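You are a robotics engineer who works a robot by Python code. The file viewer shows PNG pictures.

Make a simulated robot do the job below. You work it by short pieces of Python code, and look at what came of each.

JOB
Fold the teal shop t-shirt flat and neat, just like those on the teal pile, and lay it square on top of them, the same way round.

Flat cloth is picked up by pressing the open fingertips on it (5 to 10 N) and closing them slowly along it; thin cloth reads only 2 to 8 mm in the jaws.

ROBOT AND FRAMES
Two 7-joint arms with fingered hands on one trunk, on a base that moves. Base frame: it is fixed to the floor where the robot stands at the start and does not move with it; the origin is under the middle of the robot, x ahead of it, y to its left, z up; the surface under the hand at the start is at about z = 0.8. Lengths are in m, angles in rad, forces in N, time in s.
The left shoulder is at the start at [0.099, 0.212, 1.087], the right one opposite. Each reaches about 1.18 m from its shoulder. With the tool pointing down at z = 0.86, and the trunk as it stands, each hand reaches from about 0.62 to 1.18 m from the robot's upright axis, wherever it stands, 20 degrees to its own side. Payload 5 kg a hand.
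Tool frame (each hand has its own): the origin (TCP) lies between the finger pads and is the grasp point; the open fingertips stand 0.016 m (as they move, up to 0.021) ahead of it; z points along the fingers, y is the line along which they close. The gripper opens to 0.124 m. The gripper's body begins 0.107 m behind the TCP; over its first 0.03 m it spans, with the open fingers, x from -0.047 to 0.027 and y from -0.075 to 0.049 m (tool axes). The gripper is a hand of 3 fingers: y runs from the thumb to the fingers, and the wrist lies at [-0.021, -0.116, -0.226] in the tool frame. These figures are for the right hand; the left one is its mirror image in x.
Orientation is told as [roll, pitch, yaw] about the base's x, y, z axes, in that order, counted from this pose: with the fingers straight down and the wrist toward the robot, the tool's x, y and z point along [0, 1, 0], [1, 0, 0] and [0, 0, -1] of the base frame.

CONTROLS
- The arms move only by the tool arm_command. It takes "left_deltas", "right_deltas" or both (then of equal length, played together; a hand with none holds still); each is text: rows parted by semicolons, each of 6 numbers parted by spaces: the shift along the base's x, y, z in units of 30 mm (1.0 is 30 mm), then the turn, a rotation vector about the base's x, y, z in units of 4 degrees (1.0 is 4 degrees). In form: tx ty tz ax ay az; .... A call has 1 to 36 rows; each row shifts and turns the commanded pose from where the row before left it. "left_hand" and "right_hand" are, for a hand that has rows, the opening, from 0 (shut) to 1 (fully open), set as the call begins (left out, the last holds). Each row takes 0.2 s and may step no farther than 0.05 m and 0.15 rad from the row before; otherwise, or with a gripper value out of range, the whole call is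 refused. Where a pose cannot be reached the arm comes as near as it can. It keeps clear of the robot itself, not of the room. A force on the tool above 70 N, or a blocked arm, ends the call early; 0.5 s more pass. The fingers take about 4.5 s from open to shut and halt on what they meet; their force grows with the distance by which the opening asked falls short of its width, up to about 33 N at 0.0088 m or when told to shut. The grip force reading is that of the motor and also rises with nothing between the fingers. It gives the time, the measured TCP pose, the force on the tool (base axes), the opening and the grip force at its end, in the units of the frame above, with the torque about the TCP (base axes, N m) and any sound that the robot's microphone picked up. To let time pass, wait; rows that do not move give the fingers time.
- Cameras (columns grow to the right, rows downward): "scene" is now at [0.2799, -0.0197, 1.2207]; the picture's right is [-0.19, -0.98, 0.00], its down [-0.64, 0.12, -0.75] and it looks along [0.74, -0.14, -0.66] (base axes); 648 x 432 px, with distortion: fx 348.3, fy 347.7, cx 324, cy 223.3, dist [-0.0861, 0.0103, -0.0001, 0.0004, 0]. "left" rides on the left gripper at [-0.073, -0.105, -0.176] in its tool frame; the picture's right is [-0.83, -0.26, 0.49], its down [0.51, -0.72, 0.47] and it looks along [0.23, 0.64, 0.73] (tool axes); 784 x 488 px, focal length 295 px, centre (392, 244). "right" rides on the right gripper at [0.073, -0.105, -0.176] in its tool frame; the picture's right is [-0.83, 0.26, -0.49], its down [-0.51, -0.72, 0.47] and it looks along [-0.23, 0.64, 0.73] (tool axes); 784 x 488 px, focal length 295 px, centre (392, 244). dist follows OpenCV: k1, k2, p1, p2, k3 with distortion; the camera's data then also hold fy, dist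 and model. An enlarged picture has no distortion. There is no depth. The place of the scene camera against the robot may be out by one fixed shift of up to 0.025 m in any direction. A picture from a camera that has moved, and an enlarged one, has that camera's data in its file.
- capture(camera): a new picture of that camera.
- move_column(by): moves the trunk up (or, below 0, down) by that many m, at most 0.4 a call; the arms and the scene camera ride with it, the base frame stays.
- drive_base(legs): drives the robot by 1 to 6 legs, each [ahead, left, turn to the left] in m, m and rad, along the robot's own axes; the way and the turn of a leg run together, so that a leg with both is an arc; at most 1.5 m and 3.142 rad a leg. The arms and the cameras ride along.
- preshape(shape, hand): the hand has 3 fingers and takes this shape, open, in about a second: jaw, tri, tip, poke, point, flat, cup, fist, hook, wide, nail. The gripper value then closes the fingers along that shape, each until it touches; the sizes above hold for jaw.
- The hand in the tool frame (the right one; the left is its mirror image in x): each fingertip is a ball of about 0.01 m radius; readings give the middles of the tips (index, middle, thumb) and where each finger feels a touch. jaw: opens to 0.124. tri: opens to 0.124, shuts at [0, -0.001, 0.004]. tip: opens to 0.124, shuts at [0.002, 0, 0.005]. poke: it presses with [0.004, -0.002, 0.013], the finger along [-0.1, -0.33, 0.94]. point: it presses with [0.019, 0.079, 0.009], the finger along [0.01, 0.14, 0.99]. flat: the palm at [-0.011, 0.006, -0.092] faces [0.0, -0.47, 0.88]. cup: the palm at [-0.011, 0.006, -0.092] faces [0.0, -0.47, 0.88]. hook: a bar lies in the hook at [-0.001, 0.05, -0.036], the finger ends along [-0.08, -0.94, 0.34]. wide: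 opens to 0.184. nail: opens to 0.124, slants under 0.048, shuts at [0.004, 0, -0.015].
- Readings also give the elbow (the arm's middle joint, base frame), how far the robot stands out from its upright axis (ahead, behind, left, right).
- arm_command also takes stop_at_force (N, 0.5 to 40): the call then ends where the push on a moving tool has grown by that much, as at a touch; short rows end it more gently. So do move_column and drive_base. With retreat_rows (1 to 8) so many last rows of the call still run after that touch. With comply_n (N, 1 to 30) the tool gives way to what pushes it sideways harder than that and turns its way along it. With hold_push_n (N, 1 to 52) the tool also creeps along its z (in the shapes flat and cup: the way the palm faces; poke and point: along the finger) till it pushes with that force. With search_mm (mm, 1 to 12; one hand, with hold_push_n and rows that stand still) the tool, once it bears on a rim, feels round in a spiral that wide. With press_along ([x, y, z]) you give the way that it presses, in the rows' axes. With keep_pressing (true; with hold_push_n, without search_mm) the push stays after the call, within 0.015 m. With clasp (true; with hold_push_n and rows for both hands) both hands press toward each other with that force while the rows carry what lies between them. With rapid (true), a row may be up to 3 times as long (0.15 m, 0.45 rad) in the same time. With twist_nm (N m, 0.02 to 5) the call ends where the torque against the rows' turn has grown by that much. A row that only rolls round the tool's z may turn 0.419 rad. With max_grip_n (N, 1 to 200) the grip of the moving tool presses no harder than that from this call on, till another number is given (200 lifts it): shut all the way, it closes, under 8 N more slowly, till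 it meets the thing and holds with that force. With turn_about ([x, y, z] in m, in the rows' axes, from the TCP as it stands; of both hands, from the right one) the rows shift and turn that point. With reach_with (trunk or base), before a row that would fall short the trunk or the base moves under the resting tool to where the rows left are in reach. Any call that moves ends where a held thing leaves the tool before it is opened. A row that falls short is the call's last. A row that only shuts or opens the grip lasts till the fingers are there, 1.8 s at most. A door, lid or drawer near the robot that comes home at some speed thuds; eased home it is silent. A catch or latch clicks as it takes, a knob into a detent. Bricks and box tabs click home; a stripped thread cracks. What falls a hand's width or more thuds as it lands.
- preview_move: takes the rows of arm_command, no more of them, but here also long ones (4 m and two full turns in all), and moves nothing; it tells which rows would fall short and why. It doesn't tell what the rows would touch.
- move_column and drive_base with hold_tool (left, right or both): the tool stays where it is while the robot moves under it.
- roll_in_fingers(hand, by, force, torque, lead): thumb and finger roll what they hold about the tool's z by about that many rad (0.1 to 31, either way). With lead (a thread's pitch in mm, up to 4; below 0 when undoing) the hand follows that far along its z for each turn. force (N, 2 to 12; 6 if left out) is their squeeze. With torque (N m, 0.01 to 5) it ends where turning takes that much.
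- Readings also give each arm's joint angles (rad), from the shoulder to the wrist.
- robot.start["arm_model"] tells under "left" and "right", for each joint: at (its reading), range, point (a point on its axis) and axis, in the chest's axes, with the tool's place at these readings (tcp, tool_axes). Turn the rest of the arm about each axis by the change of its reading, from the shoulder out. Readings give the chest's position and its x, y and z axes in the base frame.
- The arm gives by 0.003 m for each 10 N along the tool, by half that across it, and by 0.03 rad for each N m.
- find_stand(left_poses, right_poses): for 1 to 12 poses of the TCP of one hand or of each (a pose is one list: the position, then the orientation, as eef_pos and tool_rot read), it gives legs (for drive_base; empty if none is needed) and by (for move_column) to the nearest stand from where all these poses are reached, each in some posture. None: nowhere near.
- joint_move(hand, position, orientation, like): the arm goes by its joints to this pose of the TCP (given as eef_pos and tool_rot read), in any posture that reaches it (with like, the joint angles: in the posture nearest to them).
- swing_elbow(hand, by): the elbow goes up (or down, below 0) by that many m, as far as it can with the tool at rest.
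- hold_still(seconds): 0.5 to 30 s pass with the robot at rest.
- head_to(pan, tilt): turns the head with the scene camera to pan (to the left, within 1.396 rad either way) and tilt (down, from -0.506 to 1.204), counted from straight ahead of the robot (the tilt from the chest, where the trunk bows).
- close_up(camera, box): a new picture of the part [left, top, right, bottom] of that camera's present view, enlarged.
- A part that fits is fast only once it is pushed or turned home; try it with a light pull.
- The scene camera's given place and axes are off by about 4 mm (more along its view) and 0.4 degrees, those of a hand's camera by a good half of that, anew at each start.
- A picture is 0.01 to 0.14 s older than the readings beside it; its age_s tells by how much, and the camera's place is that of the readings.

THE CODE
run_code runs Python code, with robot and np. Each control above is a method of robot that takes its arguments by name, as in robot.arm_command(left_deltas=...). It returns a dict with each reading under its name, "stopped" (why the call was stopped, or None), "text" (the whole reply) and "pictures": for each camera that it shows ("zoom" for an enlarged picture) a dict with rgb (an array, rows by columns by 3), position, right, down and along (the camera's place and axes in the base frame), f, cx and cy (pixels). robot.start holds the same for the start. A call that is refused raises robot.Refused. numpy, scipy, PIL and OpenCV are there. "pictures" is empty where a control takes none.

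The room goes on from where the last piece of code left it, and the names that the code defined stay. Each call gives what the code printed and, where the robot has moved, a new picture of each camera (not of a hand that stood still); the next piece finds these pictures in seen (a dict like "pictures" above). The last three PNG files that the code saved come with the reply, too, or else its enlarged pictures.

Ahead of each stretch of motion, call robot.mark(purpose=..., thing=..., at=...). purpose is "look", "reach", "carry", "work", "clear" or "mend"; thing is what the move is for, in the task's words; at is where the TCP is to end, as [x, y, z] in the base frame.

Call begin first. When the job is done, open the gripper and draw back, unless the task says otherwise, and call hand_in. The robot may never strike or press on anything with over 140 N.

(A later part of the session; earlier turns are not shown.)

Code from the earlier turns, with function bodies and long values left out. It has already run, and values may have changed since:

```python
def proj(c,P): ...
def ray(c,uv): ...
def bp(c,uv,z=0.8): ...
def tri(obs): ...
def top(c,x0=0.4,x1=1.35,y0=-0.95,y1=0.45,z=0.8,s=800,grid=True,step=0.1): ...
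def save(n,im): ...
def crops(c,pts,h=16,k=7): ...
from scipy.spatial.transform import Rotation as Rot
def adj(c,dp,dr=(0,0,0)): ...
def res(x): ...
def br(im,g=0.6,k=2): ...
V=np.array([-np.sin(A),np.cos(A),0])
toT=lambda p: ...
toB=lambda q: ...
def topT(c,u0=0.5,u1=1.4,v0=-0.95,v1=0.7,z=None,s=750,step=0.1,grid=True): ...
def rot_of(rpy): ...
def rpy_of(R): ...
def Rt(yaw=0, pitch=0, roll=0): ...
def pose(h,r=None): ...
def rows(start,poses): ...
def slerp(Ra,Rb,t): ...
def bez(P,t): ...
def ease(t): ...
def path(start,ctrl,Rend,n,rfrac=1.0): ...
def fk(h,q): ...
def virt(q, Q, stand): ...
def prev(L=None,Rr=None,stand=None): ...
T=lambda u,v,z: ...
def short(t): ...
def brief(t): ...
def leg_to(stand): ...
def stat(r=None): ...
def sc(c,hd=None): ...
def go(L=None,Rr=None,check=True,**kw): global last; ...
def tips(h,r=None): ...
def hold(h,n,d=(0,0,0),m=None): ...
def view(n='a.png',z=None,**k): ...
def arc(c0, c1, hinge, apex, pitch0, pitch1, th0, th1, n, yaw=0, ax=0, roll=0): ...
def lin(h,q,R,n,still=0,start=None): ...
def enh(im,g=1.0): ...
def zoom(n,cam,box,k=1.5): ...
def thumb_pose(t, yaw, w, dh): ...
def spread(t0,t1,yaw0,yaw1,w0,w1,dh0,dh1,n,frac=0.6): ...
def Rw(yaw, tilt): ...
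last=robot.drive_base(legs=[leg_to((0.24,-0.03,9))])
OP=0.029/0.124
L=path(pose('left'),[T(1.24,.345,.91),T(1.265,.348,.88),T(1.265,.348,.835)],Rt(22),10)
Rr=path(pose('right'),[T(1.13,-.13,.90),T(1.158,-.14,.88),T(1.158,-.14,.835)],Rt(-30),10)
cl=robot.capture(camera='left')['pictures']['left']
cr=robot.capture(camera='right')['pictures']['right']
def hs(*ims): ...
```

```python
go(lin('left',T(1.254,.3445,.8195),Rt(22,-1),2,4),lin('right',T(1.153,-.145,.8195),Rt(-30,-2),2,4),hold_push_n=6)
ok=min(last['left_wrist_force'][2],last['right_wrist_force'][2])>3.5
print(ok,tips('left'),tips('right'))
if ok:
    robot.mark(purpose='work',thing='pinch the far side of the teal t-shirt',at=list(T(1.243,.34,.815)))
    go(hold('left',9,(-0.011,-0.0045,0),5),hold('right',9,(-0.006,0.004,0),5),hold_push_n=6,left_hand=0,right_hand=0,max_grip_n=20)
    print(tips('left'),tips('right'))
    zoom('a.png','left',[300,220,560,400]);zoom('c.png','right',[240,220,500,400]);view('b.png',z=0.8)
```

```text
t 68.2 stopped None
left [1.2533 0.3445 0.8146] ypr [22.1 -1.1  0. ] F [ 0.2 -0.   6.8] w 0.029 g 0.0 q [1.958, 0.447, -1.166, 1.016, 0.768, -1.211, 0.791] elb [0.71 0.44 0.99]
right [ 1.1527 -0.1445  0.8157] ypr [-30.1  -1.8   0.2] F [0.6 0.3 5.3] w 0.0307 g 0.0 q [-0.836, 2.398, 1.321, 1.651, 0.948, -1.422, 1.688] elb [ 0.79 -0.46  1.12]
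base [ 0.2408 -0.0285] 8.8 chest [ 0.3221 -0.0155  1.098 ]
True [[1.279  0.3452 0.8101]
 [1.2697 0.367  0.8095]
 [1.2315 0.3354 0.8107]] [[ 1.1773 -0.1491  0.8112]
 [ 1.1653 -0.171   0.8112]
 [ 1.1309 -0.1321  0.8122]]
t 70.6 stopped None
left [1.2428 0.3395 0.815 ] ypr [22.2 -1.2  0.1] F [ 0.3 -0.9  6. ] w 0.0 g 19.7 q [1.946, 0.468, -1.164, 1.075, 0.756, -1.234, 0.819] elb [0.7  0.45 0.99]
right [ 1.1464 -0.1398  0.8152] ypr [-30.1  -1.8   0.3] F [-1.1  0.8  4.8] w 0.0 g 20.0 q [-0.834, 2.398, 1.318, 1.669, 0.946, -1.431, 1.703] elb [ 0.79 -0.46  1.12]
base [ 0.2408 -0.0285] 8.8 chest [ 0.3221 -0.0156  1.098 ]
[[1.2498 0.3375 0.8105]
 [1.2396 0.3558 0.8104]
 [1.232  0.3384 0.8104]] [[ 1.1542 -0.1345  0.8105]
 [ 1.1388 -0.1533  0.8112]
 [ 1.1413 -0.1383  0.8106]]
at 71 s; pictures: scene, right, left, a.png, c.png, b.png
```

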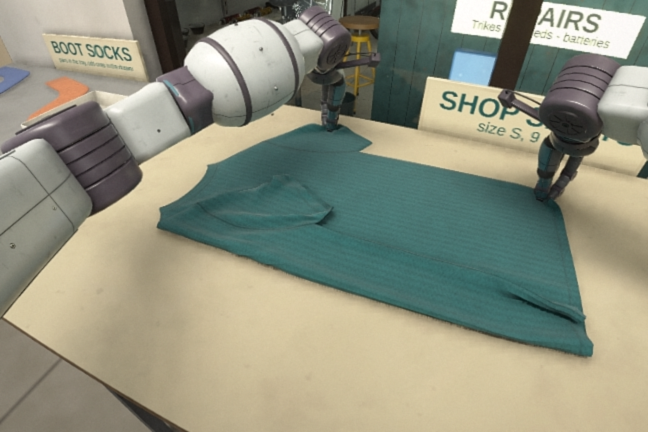

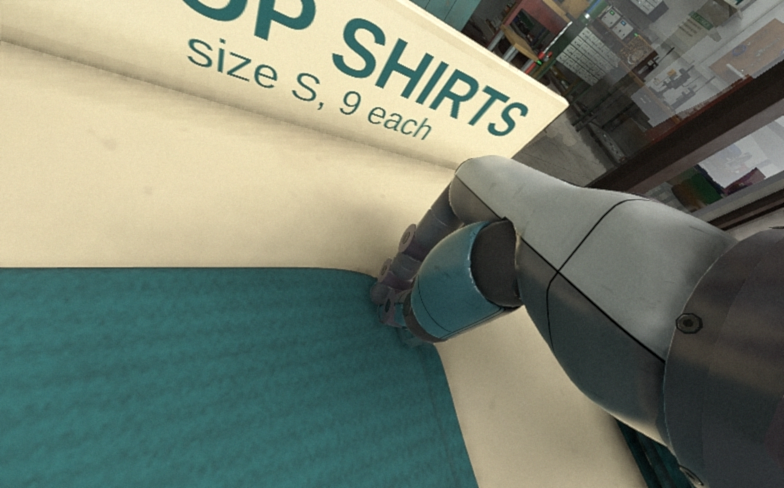

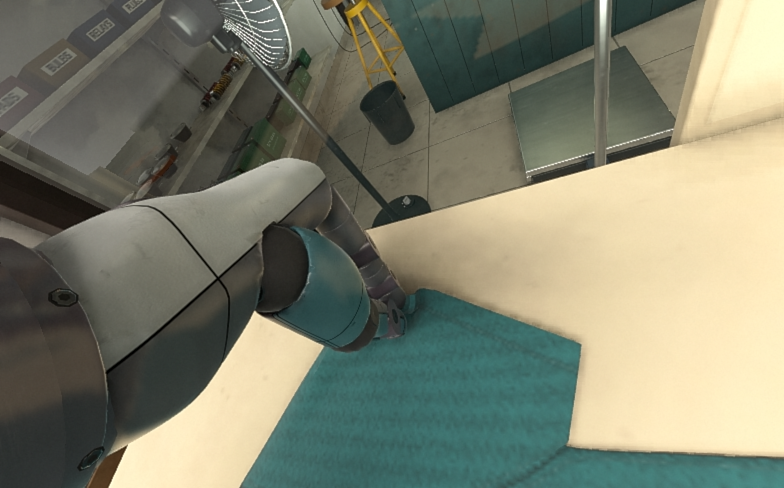

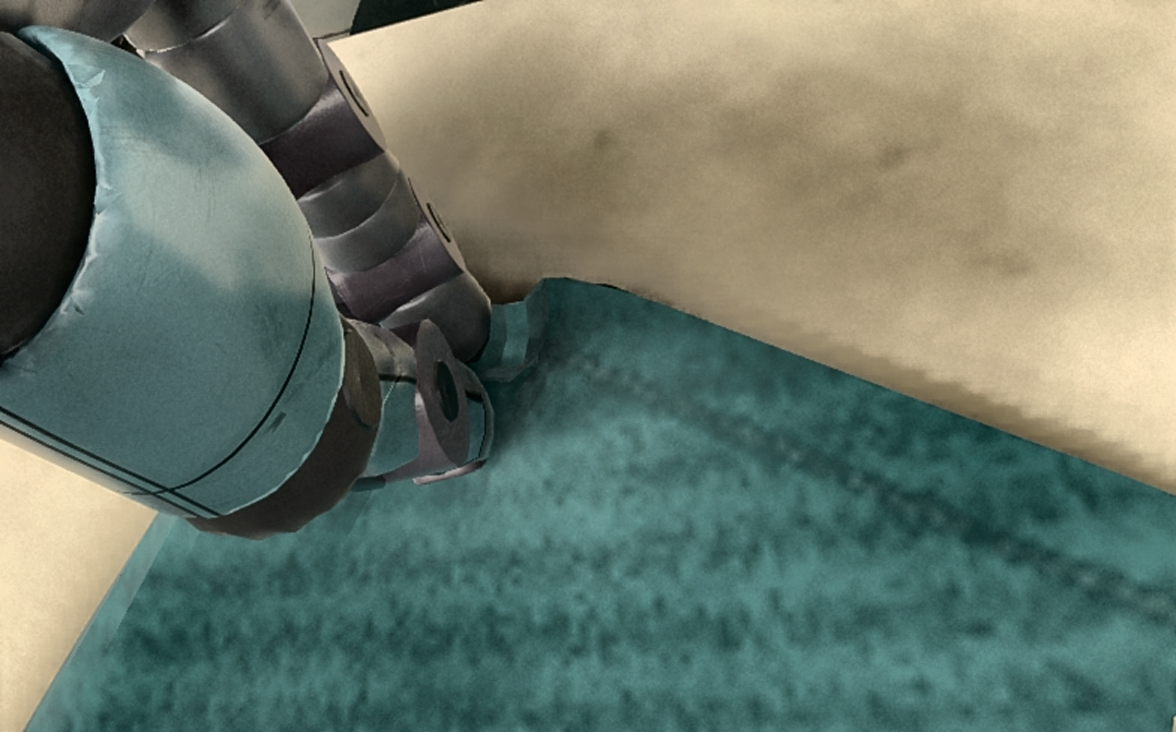

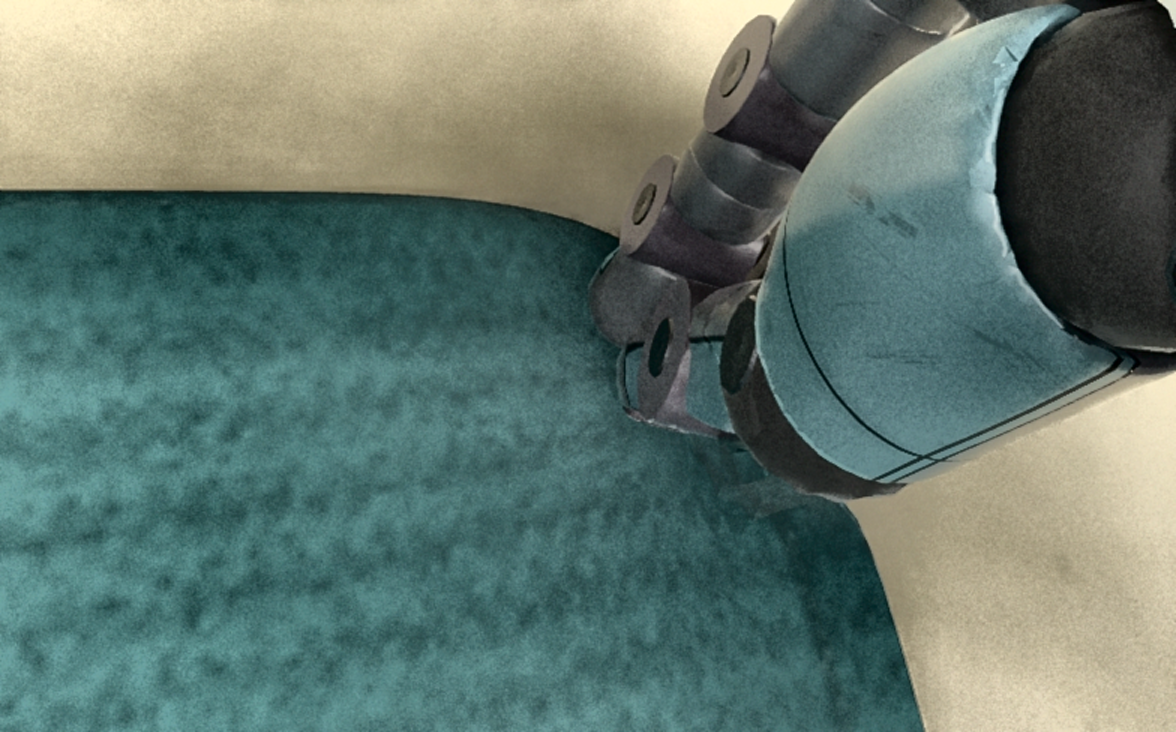

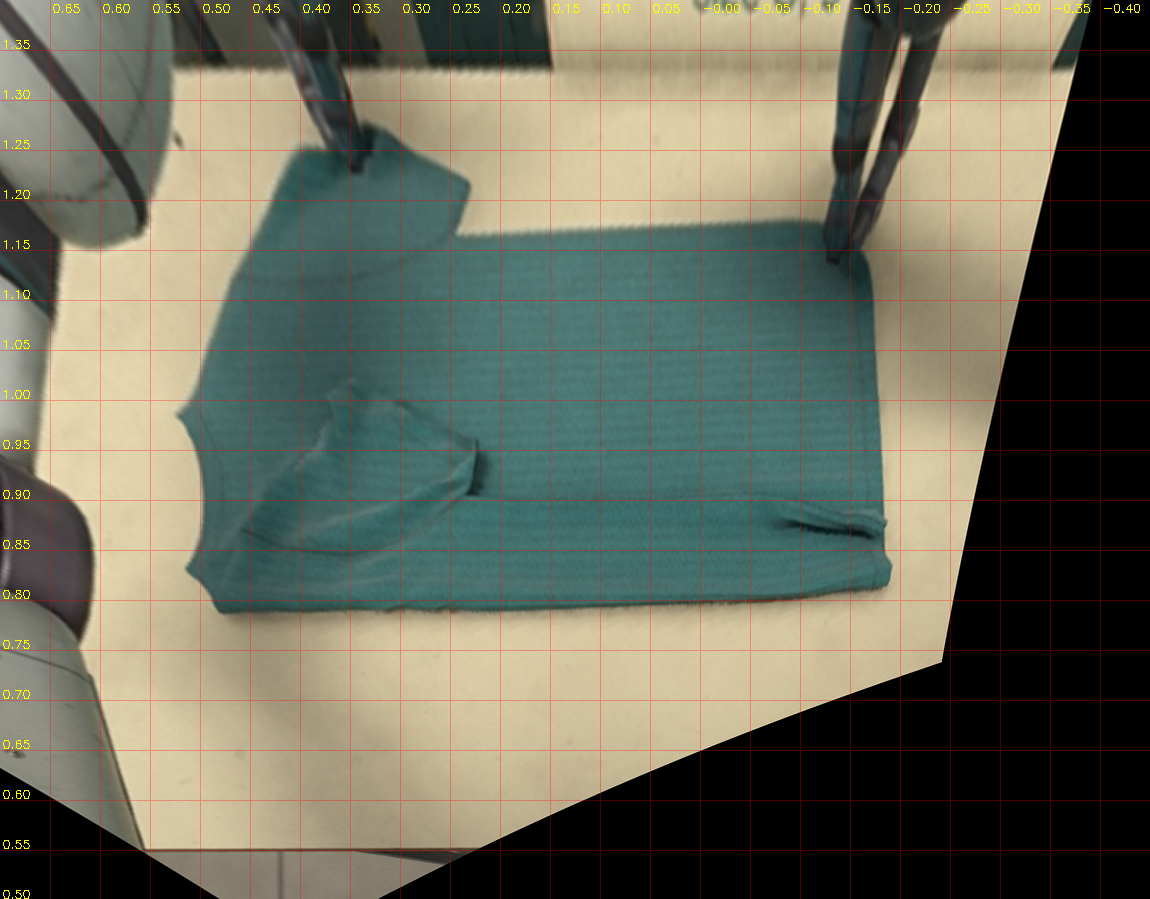

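```python
def arc2(c0,c1,hinge,apex,y0,y1,tilt1,th0,th1,n,p0=0):
    out=[];c0=np.array(c0,float);c1=np.array(c1,float)
    for i in range(1,n+1):
        th=np.radians(th0+(th1-th0)*ease(i/n));s=th/np.pi
        p=c0*(1-s)+c1*s
        r=(c0[0]-hinge) if th<np.pi/2 else (hinge-c1[0])
        p[0]=hinge+r*np.cos(th);p[2]+=apex*np.sin(th)
        R=Rw(y0+(y1-y0)*s,tilt1*s**1.5)
        out.append((toB(p)-R[:,2]*0.004,R))
    return out
cL0=(1.243,0.3395,0.811);cR0=(1.1464,-0.140,0.811)
cL1=(0.887,0.327,0.836);cR1=(1.017,-0.145,0.826)
robot.mark(purpose='work',thing='fold the far side of the teal t-shirt over',at=list(T(*cL1)))
go(arc2(cL0,cL1,1.063,0.15,22,-17,-30,0,85,11),arc2(cR0,cR1,1.082,0.05,-30,34,-30,0,85,11))
zoom('a.png','scene',[220,20,460,180])
```

```text
t 74.5 stopped None
left [1.0779 0.333  0.9731] ypr [ 3.5 -9.5 -0.6] F [-0.3 -0.1 -0.5] w 0.0 g 19.4 q [1.943, 0.848, -1.023, 1.759, 0.93, -1.321, 0.717] elb [0.58 0.58 1.02]
right [ 1.0877 -0.1438  0.8694] ypr [ 0.2 -9.9 -0.2] F [-0.   0.1 -0.1] w 0.0 g 2.7 q [-0.756, 2.171, 1.309, 1.977, 0.815, -1.162, 1.37] elb [ 0.72 -0.55  1.13]
base [ 0.2408 -0.0285] 8.8 chest [ 0.3231 -0.0155  1.0984]
at 75 s; pictures: scene, right, left, a.png
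```

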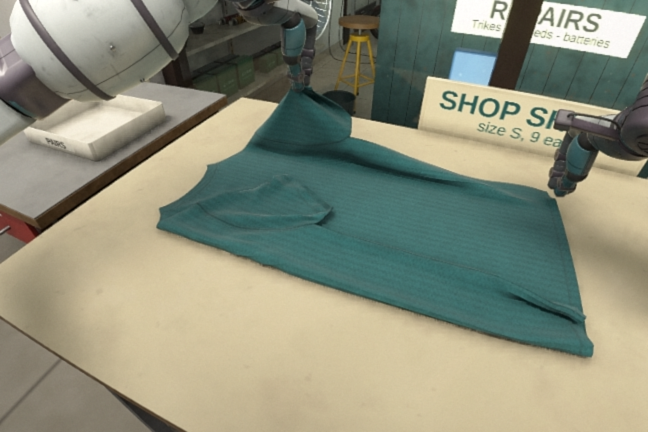

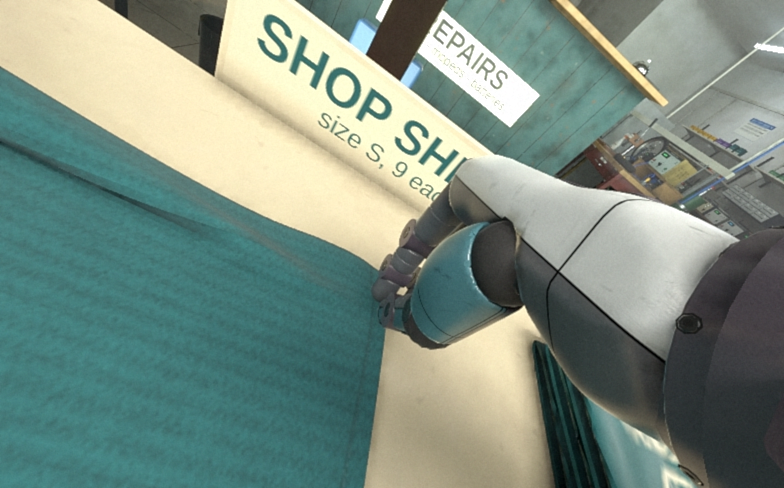

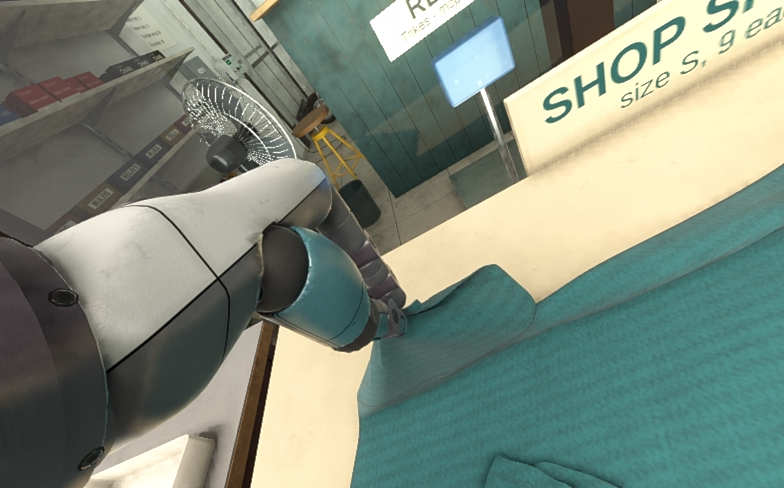

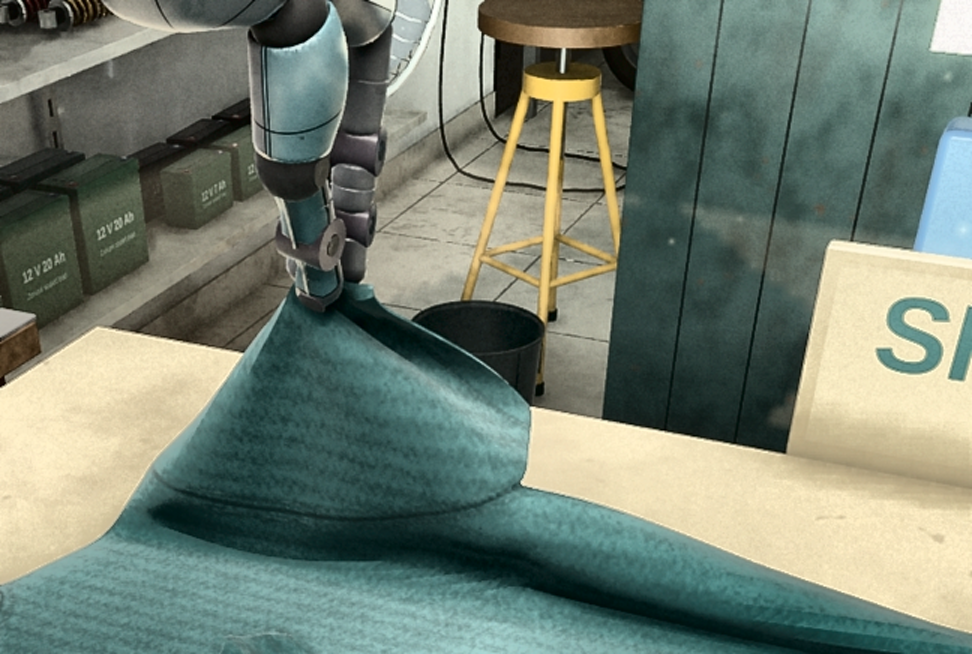

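```python
print(last['right_fingertips'],last['left_fingertips'])
cr=robot.capture(camera='right')['pictures']['right']
save('a.png',enh(topT(cr,0.95,1.28,-0.25,0.2,0.8,2400,0.02)));view('b.png',z=0.8);zoom('c.png','scene',[440,140,600,246]);
```

```text
[[0.0084, 0.0068, 0.0044], [-0.0147, 0.0052, 0.0036], [-0.0014, -0.0071, 0.0018]] [[-0.0045, 0.0057, 0.0046], [0.0163, 0.0031, 0.0047], [0.003, -0.0112, 0.004]]
at 75 s; pictures: a.png, b.png, c.png
```

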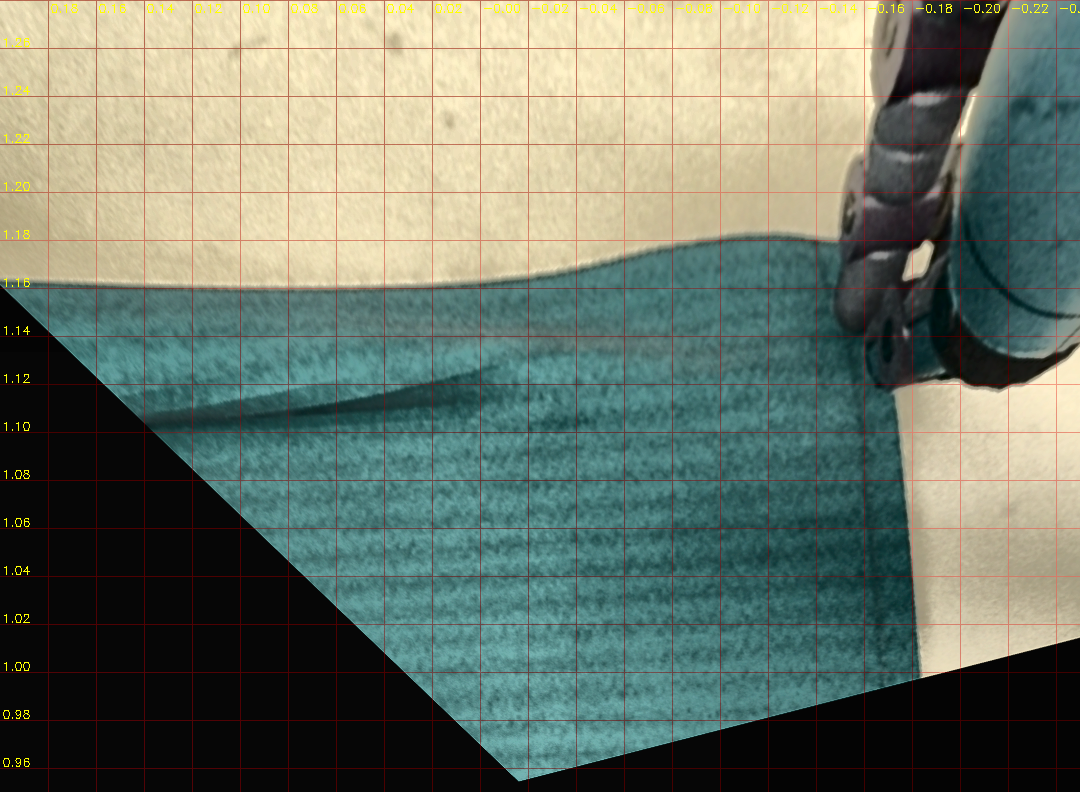

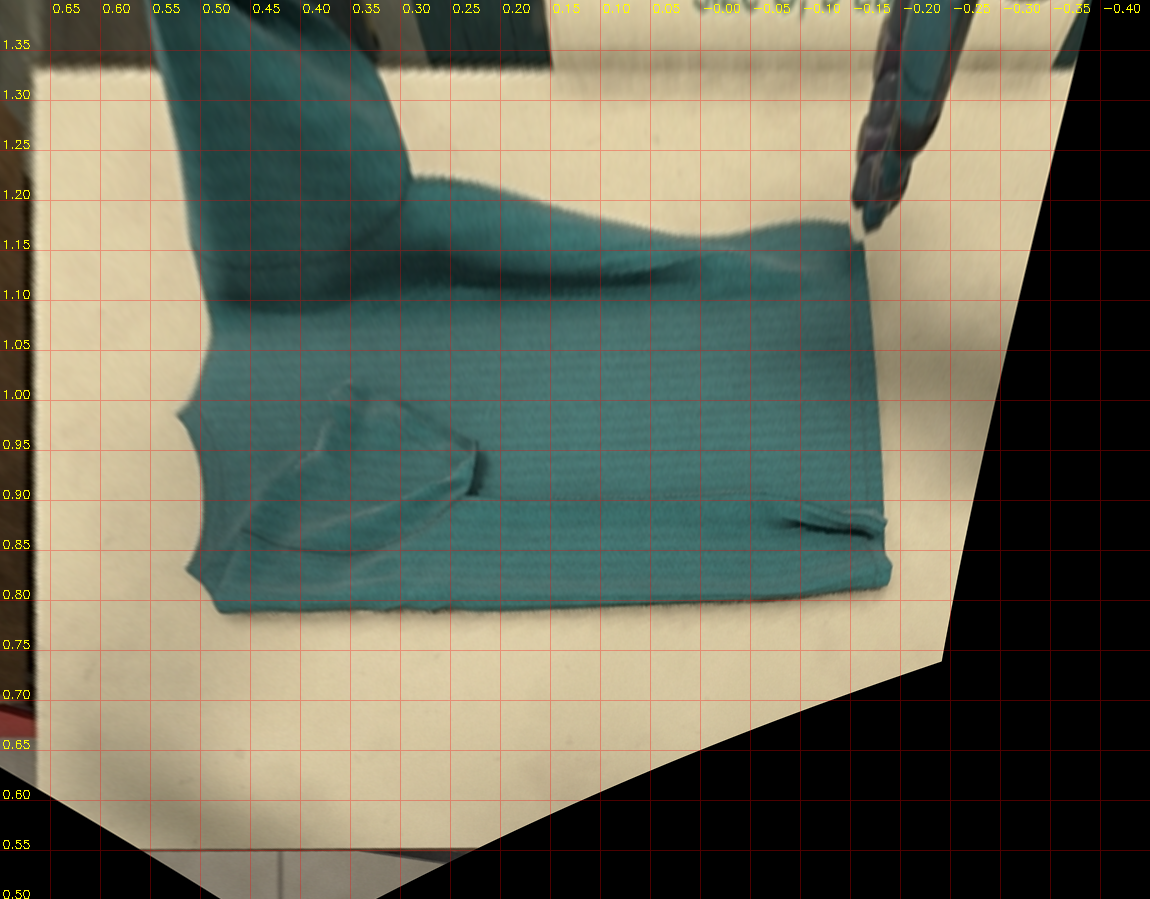

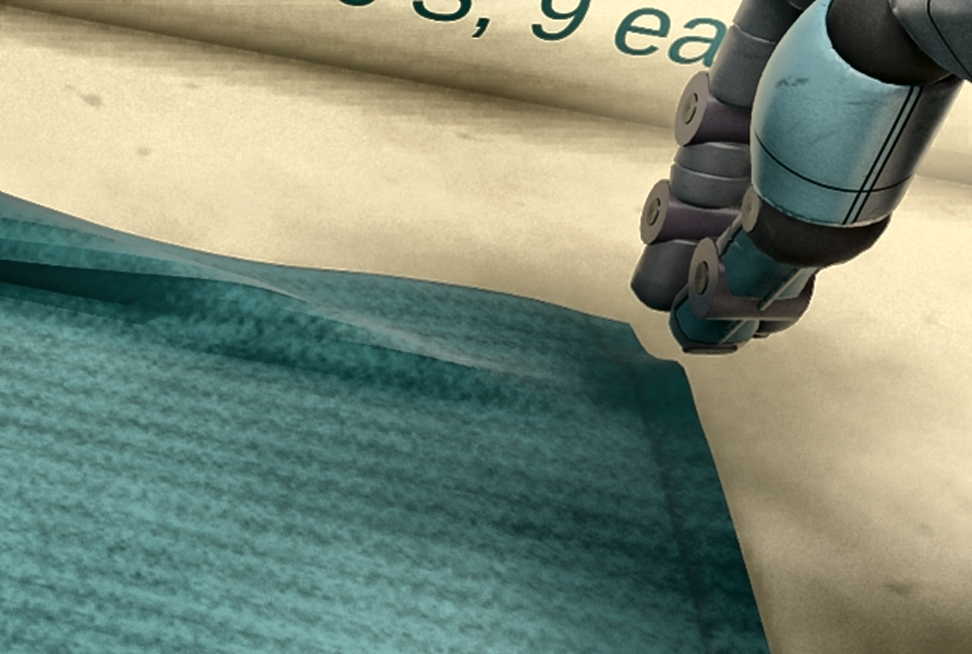

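```python
robot.mark(purpose='mend',thing='far hem corner of the teal t-shirt',at=list(T(1.145,-.134,.815)))
go(None,path(pose('right'),[T(1.13,-.136,.87),T(1.145,-.134,.855),T(1.145,-.134,.8195)],Rt(-30,-2),9),right_hand=0.036/0.124,max_grip_n=200)
go(None,hold('right',4),hold_push_n=7,check=False)
print(tips('right'))
zoom('a.png','right',[240,220,500,400])
if last['right_wrist_force'][2]>3:
    go(None,hold('right',10,(-0.011,0.0065,0),6),hold_push_n=7,right_hand=0,check=False)
    print(tips('right'))
    zoom('c.png','right',[240,220,500,400]);zoom('b.png','scene',[460,140,620,246])
```

```text
t 77.3 stopped None
left [1.078  0.3332 0.973 ] ypr [ 3.5 -9.6 -0.6] F [-0.4 -0.3 -0.2] w 0.0 g 20.1 q [1.953, 0.853, -1.037, 1.758, 0.935, -1.314, 0.723] elb [0.58 0.58 1.02]
right [ 1.1449 -0.1342  0.8194] ypr [-29.9  -2.1  -0.1] F [ 0.  -0.1  0. ] w 0.0358 g 0.0 q [-0.833, 2.407, 1.325, 1.674, 0.944, -1.449, 1.705] elb [ 0.79 -0.46  1.12]
base [ 0.2408 -0.0285] 8.8 chest [ 0.3229 -0.0154  1.0984]
t 78.8 stopped None
left [1.0772 0.3332 0.9732] ypr [ 3.5 -9.6 -0.6] F [-0.2 -0.2 -0.5] w 0.0 g 19.8 q [1.953, 0.853, -1.037, 1.758, 0.935, -1.314, 0.723] elb [0.58 0.58 1.02]
right [ 1.1448 -0.1335  0.8165] ypr [-29.8  -1.9  -0. ] F [-0.1  0.1  7.1] w 0.0365 g 0.0 q [-0.838, 2.409, 1.321, 1.669, 0.946, -1.44, 1.705] elb [ 0.79 -0.46  1.12]
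base [ 0.2408 -0.0285] 8.8 chest [ 0.3223 -0.0152  1.0986]
[[ 1.1732 -0.1392  0.8125]
 [ 1.1619 -0.1613  0.8129]
 [ 1.1193 -0.1187  0.8127]]
t 80.9 stopped None
left [1.0774 0.3333 0.9731] ypr [ 3.5 -9.6 -0.6] F [-0.1 -0.3 -0.4] w 0.0 g 20.3 q [1.953, 0.853, -1.037, 1.758, 0.935, -1.314, 0.723] elb [0.58 0.58 1.02]
right [ 1.134  -0.1266  0.8161] ypr [-29.8  -2.    0. ] F [-0.8  1.4  6.4] w 0.0 g 32.9 q [-0.833, 2.409, 1.318, 1.7, 0.942, -1.457, 1.731] elb [ 0.79 -0.46  1.12]
base [ 0.2408 -0.0285] 8.8 chest [ 0.3224 -0.015   1.0985]
[[ 1.142  -0.1202  0.8115]
 [ 1.1281 -0.1434  0.8116]
 [ 1.1246 -0.1222  0.8117]]
at 82 s; pictures: scene, right, a.png, c.png, b.png
```

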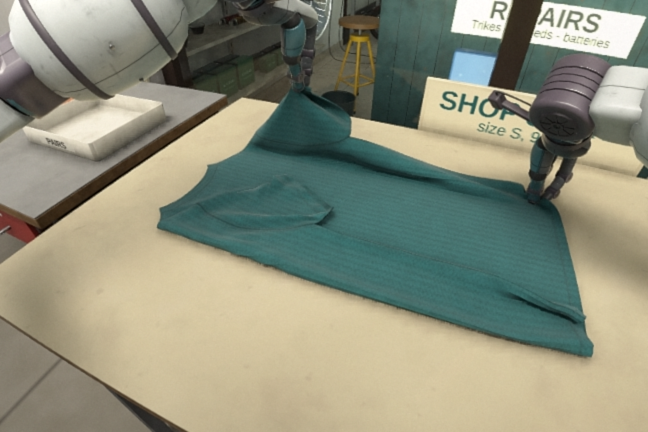

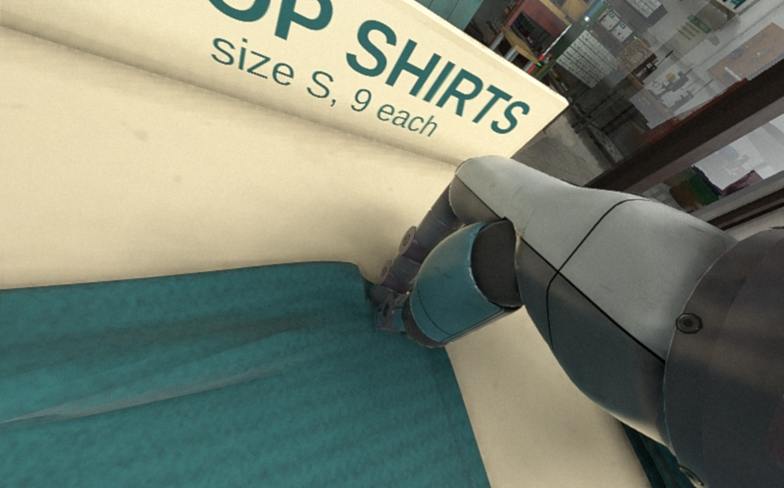

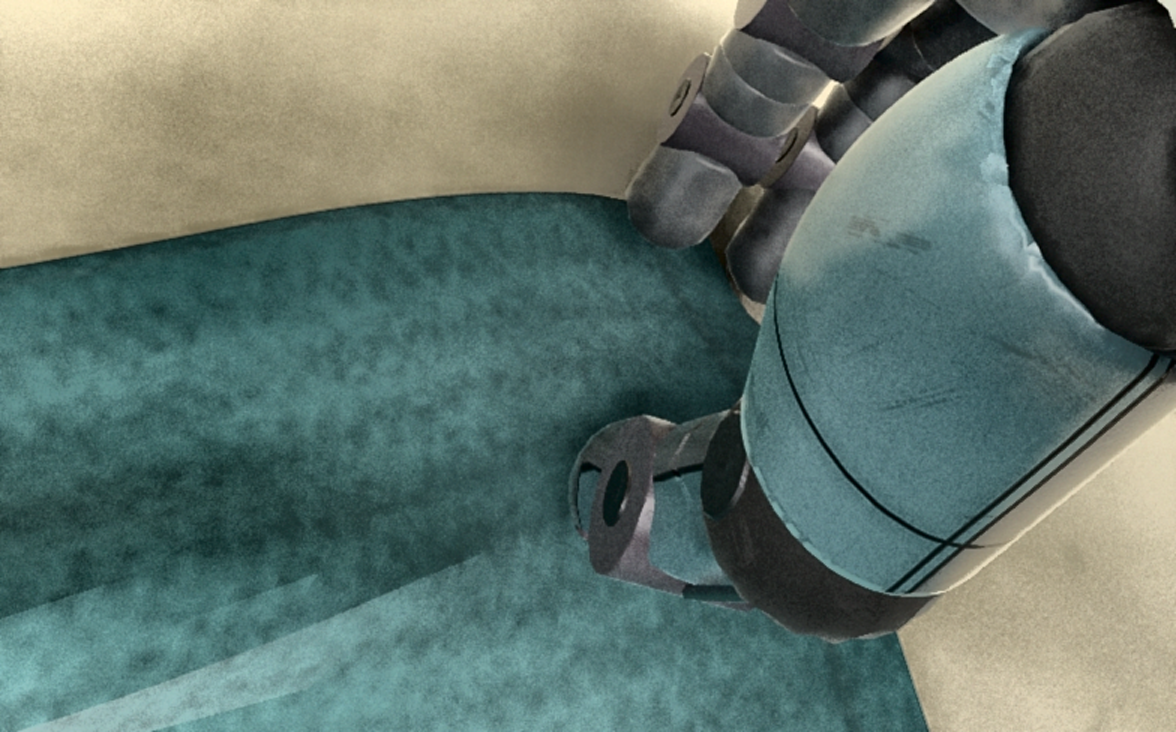

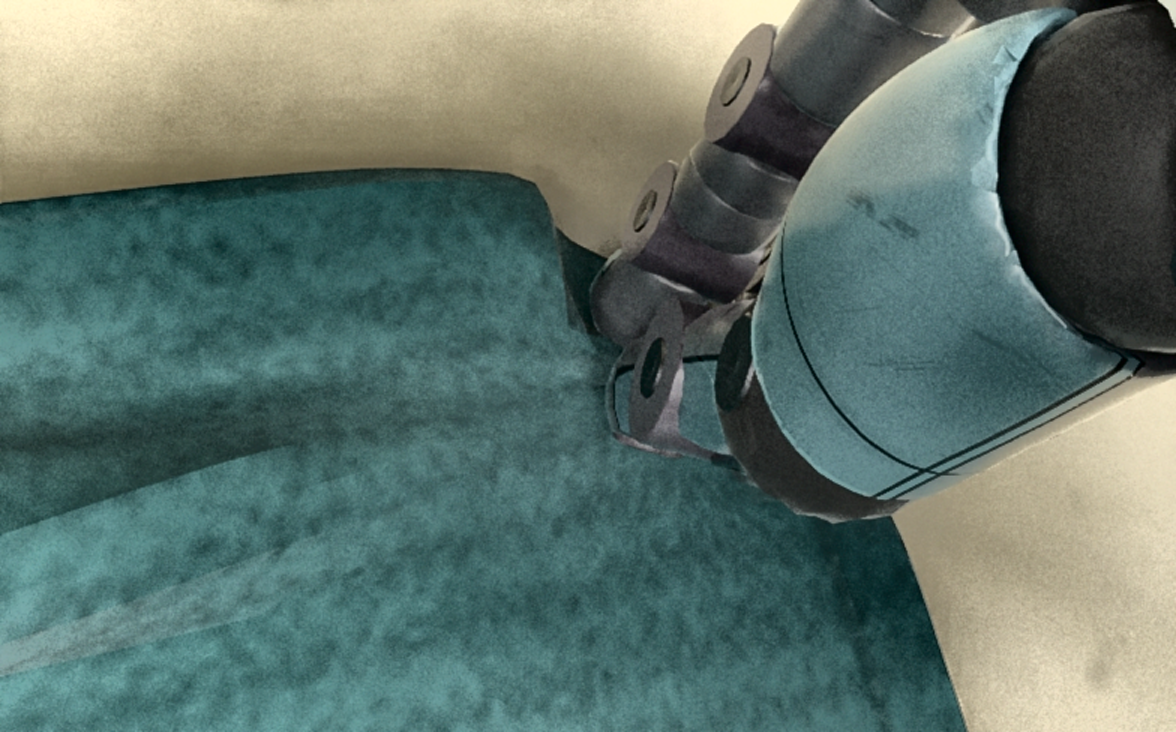

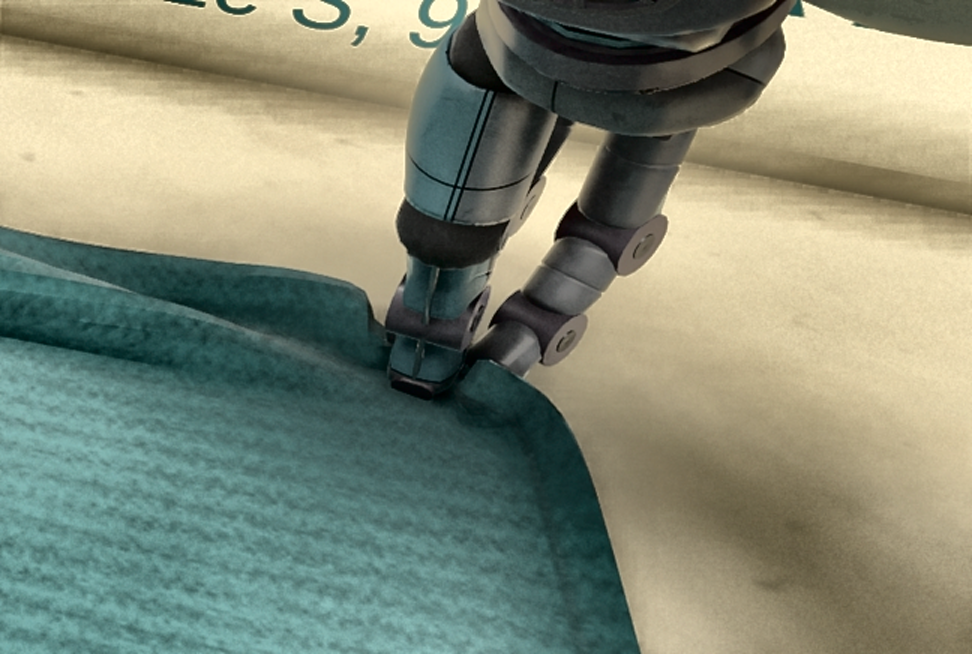

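```python
cR0=(1.134,-0.127,0.812);cR1=(1.028,-0.140,0.826)
robot.mark(purpose='work',thing='fold the far side of the teal t-shirt over',at=list(T(*cR1)))
go(None,arc2(cR0,cR1,1.082,0.04,-30,34,-30,0,85,7))
zoom('b.png','scene',[400,120,620,266]);
```

```text
t 84.7 stopped None
left [1.0779 0.333  0.973 ] ypr [ 3.5 -9.5 -0.6] F [-0.4  0.1 -0.5] w 0.0 g 20.1 q [1.951, 0.853, -1.037, 1.758, 0.935, -1.312, 0.723] elb [0.58 0.58 1.02]
right [ 1.086  -0.1345  0.8591] ypr [-0.1 -9.8 -0. ] F [-0.1 -0.  -0.1] w 0.0 g 32.8 q [-0.775, 2.189, 1.307, 1.977, 0.796, -1.169, 1.401] elb [ 0.73 -0.54  1.13]
base [ 0.2408 -0.0285] 8.8 chest [ 0.3232 -0.0153  1.0992]
at 85 s; pictures: scene, right, b.png
```

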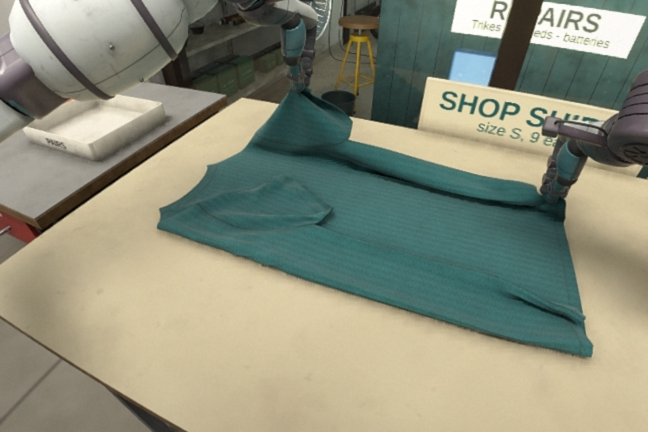

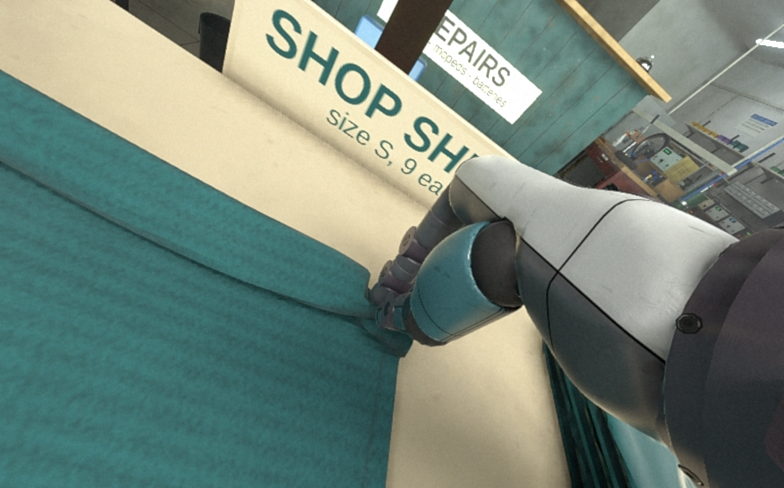

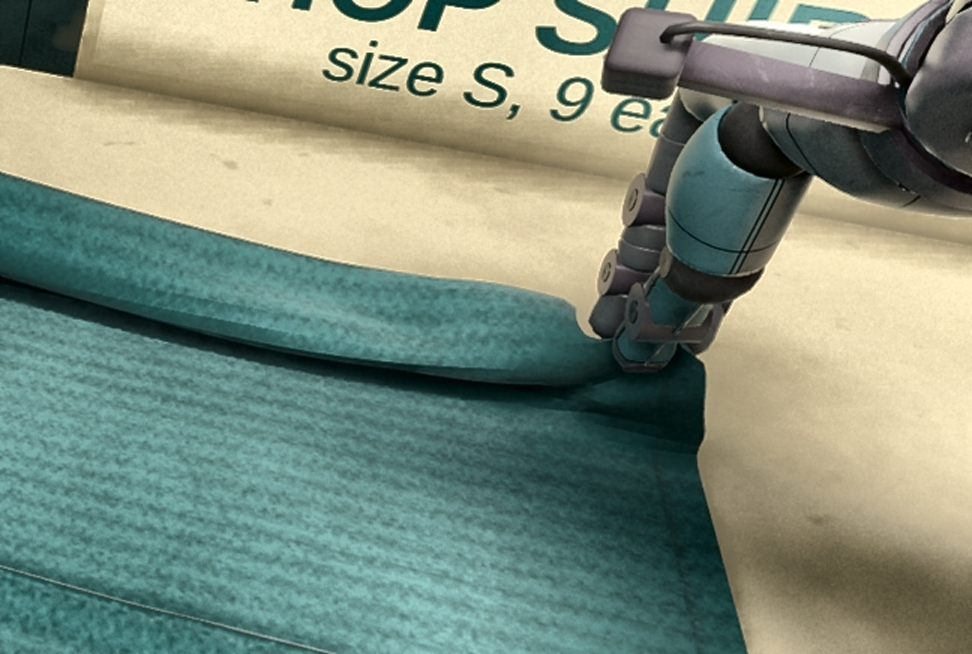

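```python
L=arc2(cL0,cL1,1.063,0.14,22,-17,-30,85,180,12)
Rr=arc2(cR0,cR1,1.082,0.038,-30,34,-30,85,180,12)
Rr=[(p,Rot.from_euler('z',np.radians(14)*(i+1)/12).as_matrix()@R) for i,(p,R) in enumerate(Rr)]
go(L,Rr)
view('a.png',z=0.8);zoom('b.png','scene',[370,130,620,296]);zoom('c.png','scene',[150,110,400,276]);
```

```text
t 92.4 stopped None
left [0.8847 0.3268 0.839 ] ypr [-19.3 -28.6   9.2] F [-0.8 -0.1 -0.1] w 0.0 g 19.9 q [1.435, 1.353, -1.018, 2.327, 0.389, -0.679, 0.92] elb [0.34 0.67 1.01]
right [ 1.0255 -0.1396  0.8295] ypr [ 51.9 -24.5 -17.8] F [-0.   0.4 -0.1] w 0.0 g 33.0 q [-0.833, 1.925, 1.196, 2.136, 0.414, -0.468, 0.885] elb [ 0.63 -0.62  1.1 ]
base [ 0.2408 -0.0285] 8.8 chest [ 0.323  -0.0153  1.0997]
at 94 s; pictures: scene, right, left, a.png, b.png, c.png
```

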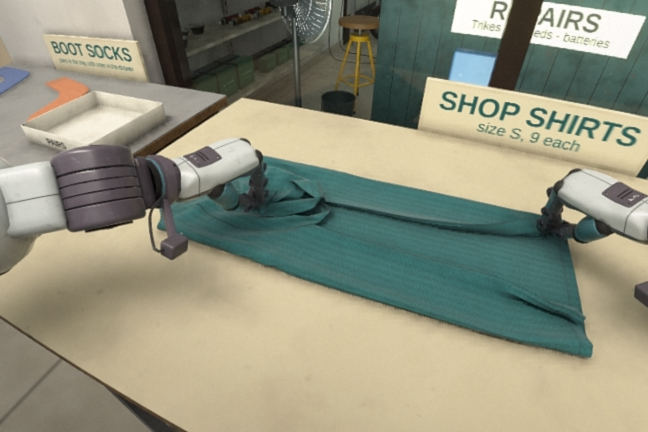

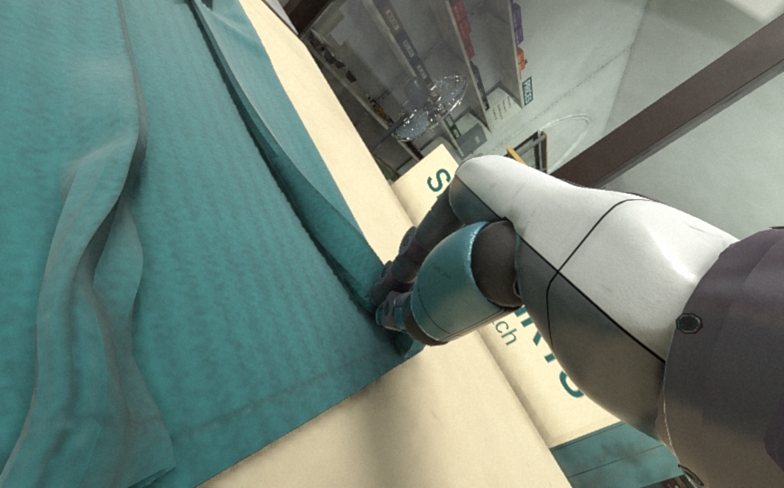

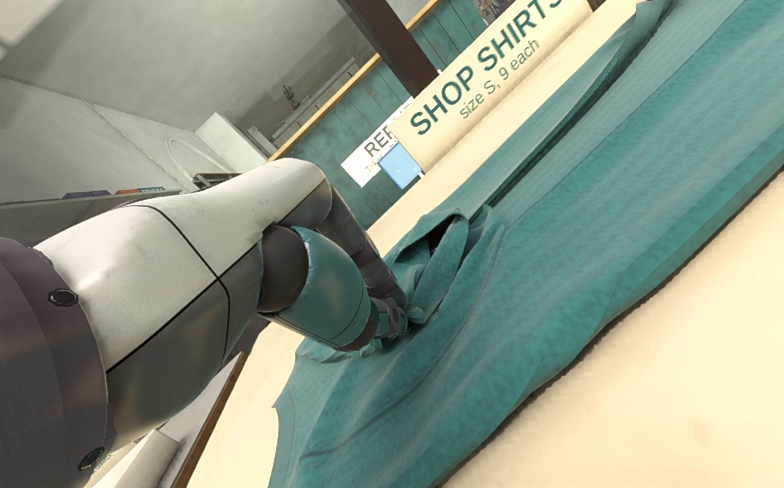

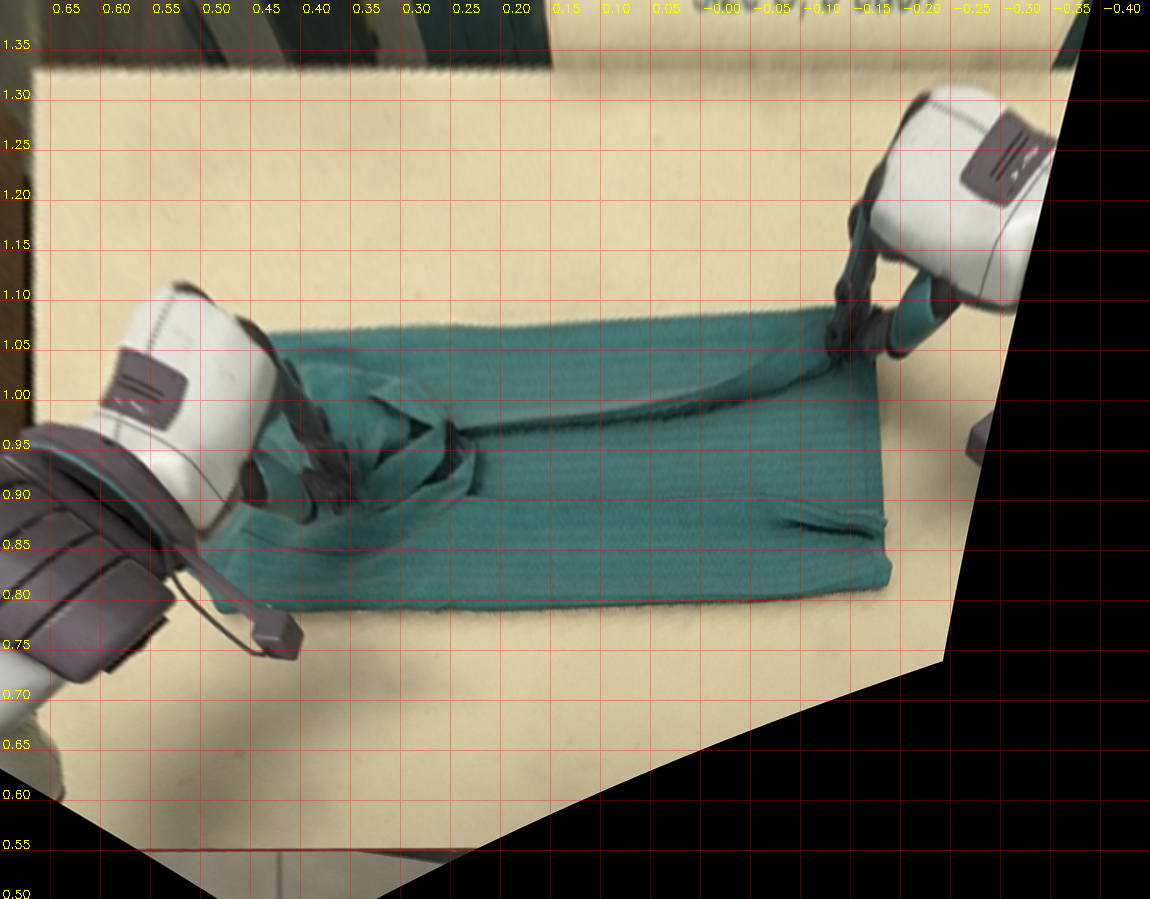

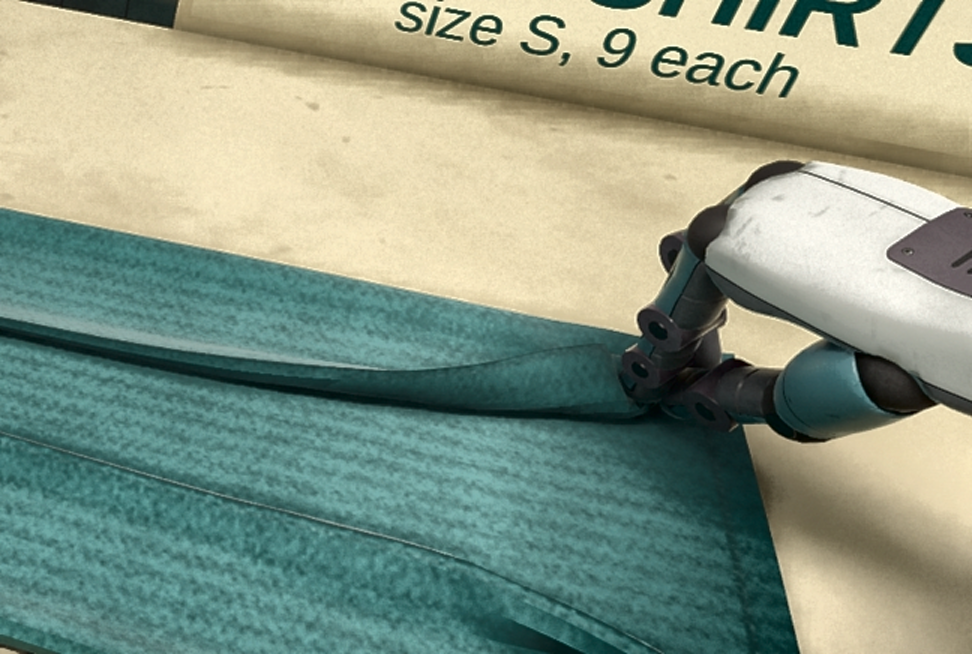

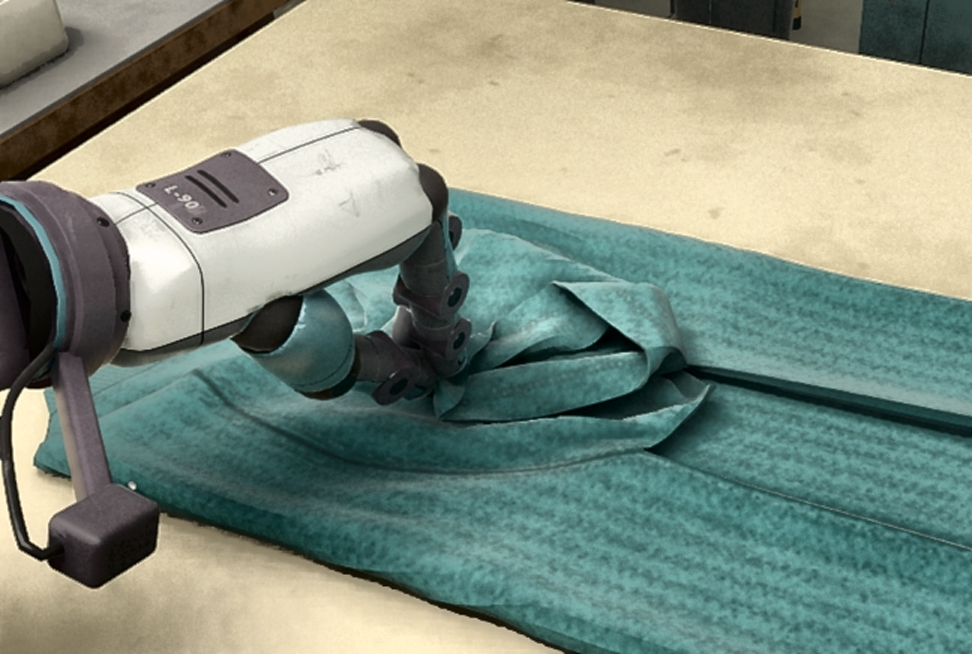

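```python
robot.mark(purpose='clear',thing='far side of the teal t-shirt',at=list(T(.90,.33,.90)))
pl,Rl=pose('left');pr,Rq=pose('right')
aL=lin('left',pl+toB([-0.002,0,0.005]),Rl,3,2);aR=lin('right',pr+toB([-0.002,0,0.004]),Rq,3,2)
bL=path(aL[-1],[pl+toB([-0.02,0,0.035]),T(.88,.33,.90),T(.90,.33,.905)],Rt(0,0),9)
bR=path(aR[-1],[pr+toB([-0.018,-0.012,0.03]),T(1.02,-.16,.88),T(1.03,-.16,.89)],Rt(15,0),9)
go(aL+bL,aR+bR,left_hand=0.03/0.124,right_hand=0.03/0.124)
view('a.png',z=0.8);zoom('b.png','scene',[400,140,620,286]);zoom('c.png','scene',[150,110,400,276]);
```

```text
t 98.7 stopped None
left [0.9011 0.3314 0.904 ] ypr [-0.4  0.   0.4] F [-0.4 -0.3  0. ] w 0.03 g 0.2 q [1.813, 1.108, -1.007, 2.142, 1.072, -1.391, 0.796] elb [0.47 0.64 1.01]
right [ 1.031  -0.1601  0.8886] ypr [15.2 -0.1 -0. ] F [-0.2 -0.3 -0.1] w 0.0314 g 0.1 q [-0.59, 2.087, 1.201, 2.012, 1.168, -1.03, 0.986] elb [ 0.68 -0.58  1.17]
base [ 0.2408 -0.0285] 8.8 chest [ 0.3234 -0.0152  1.0987]
at 99 s; pictures: scene, right, left, a.png, b.png, c.png
```

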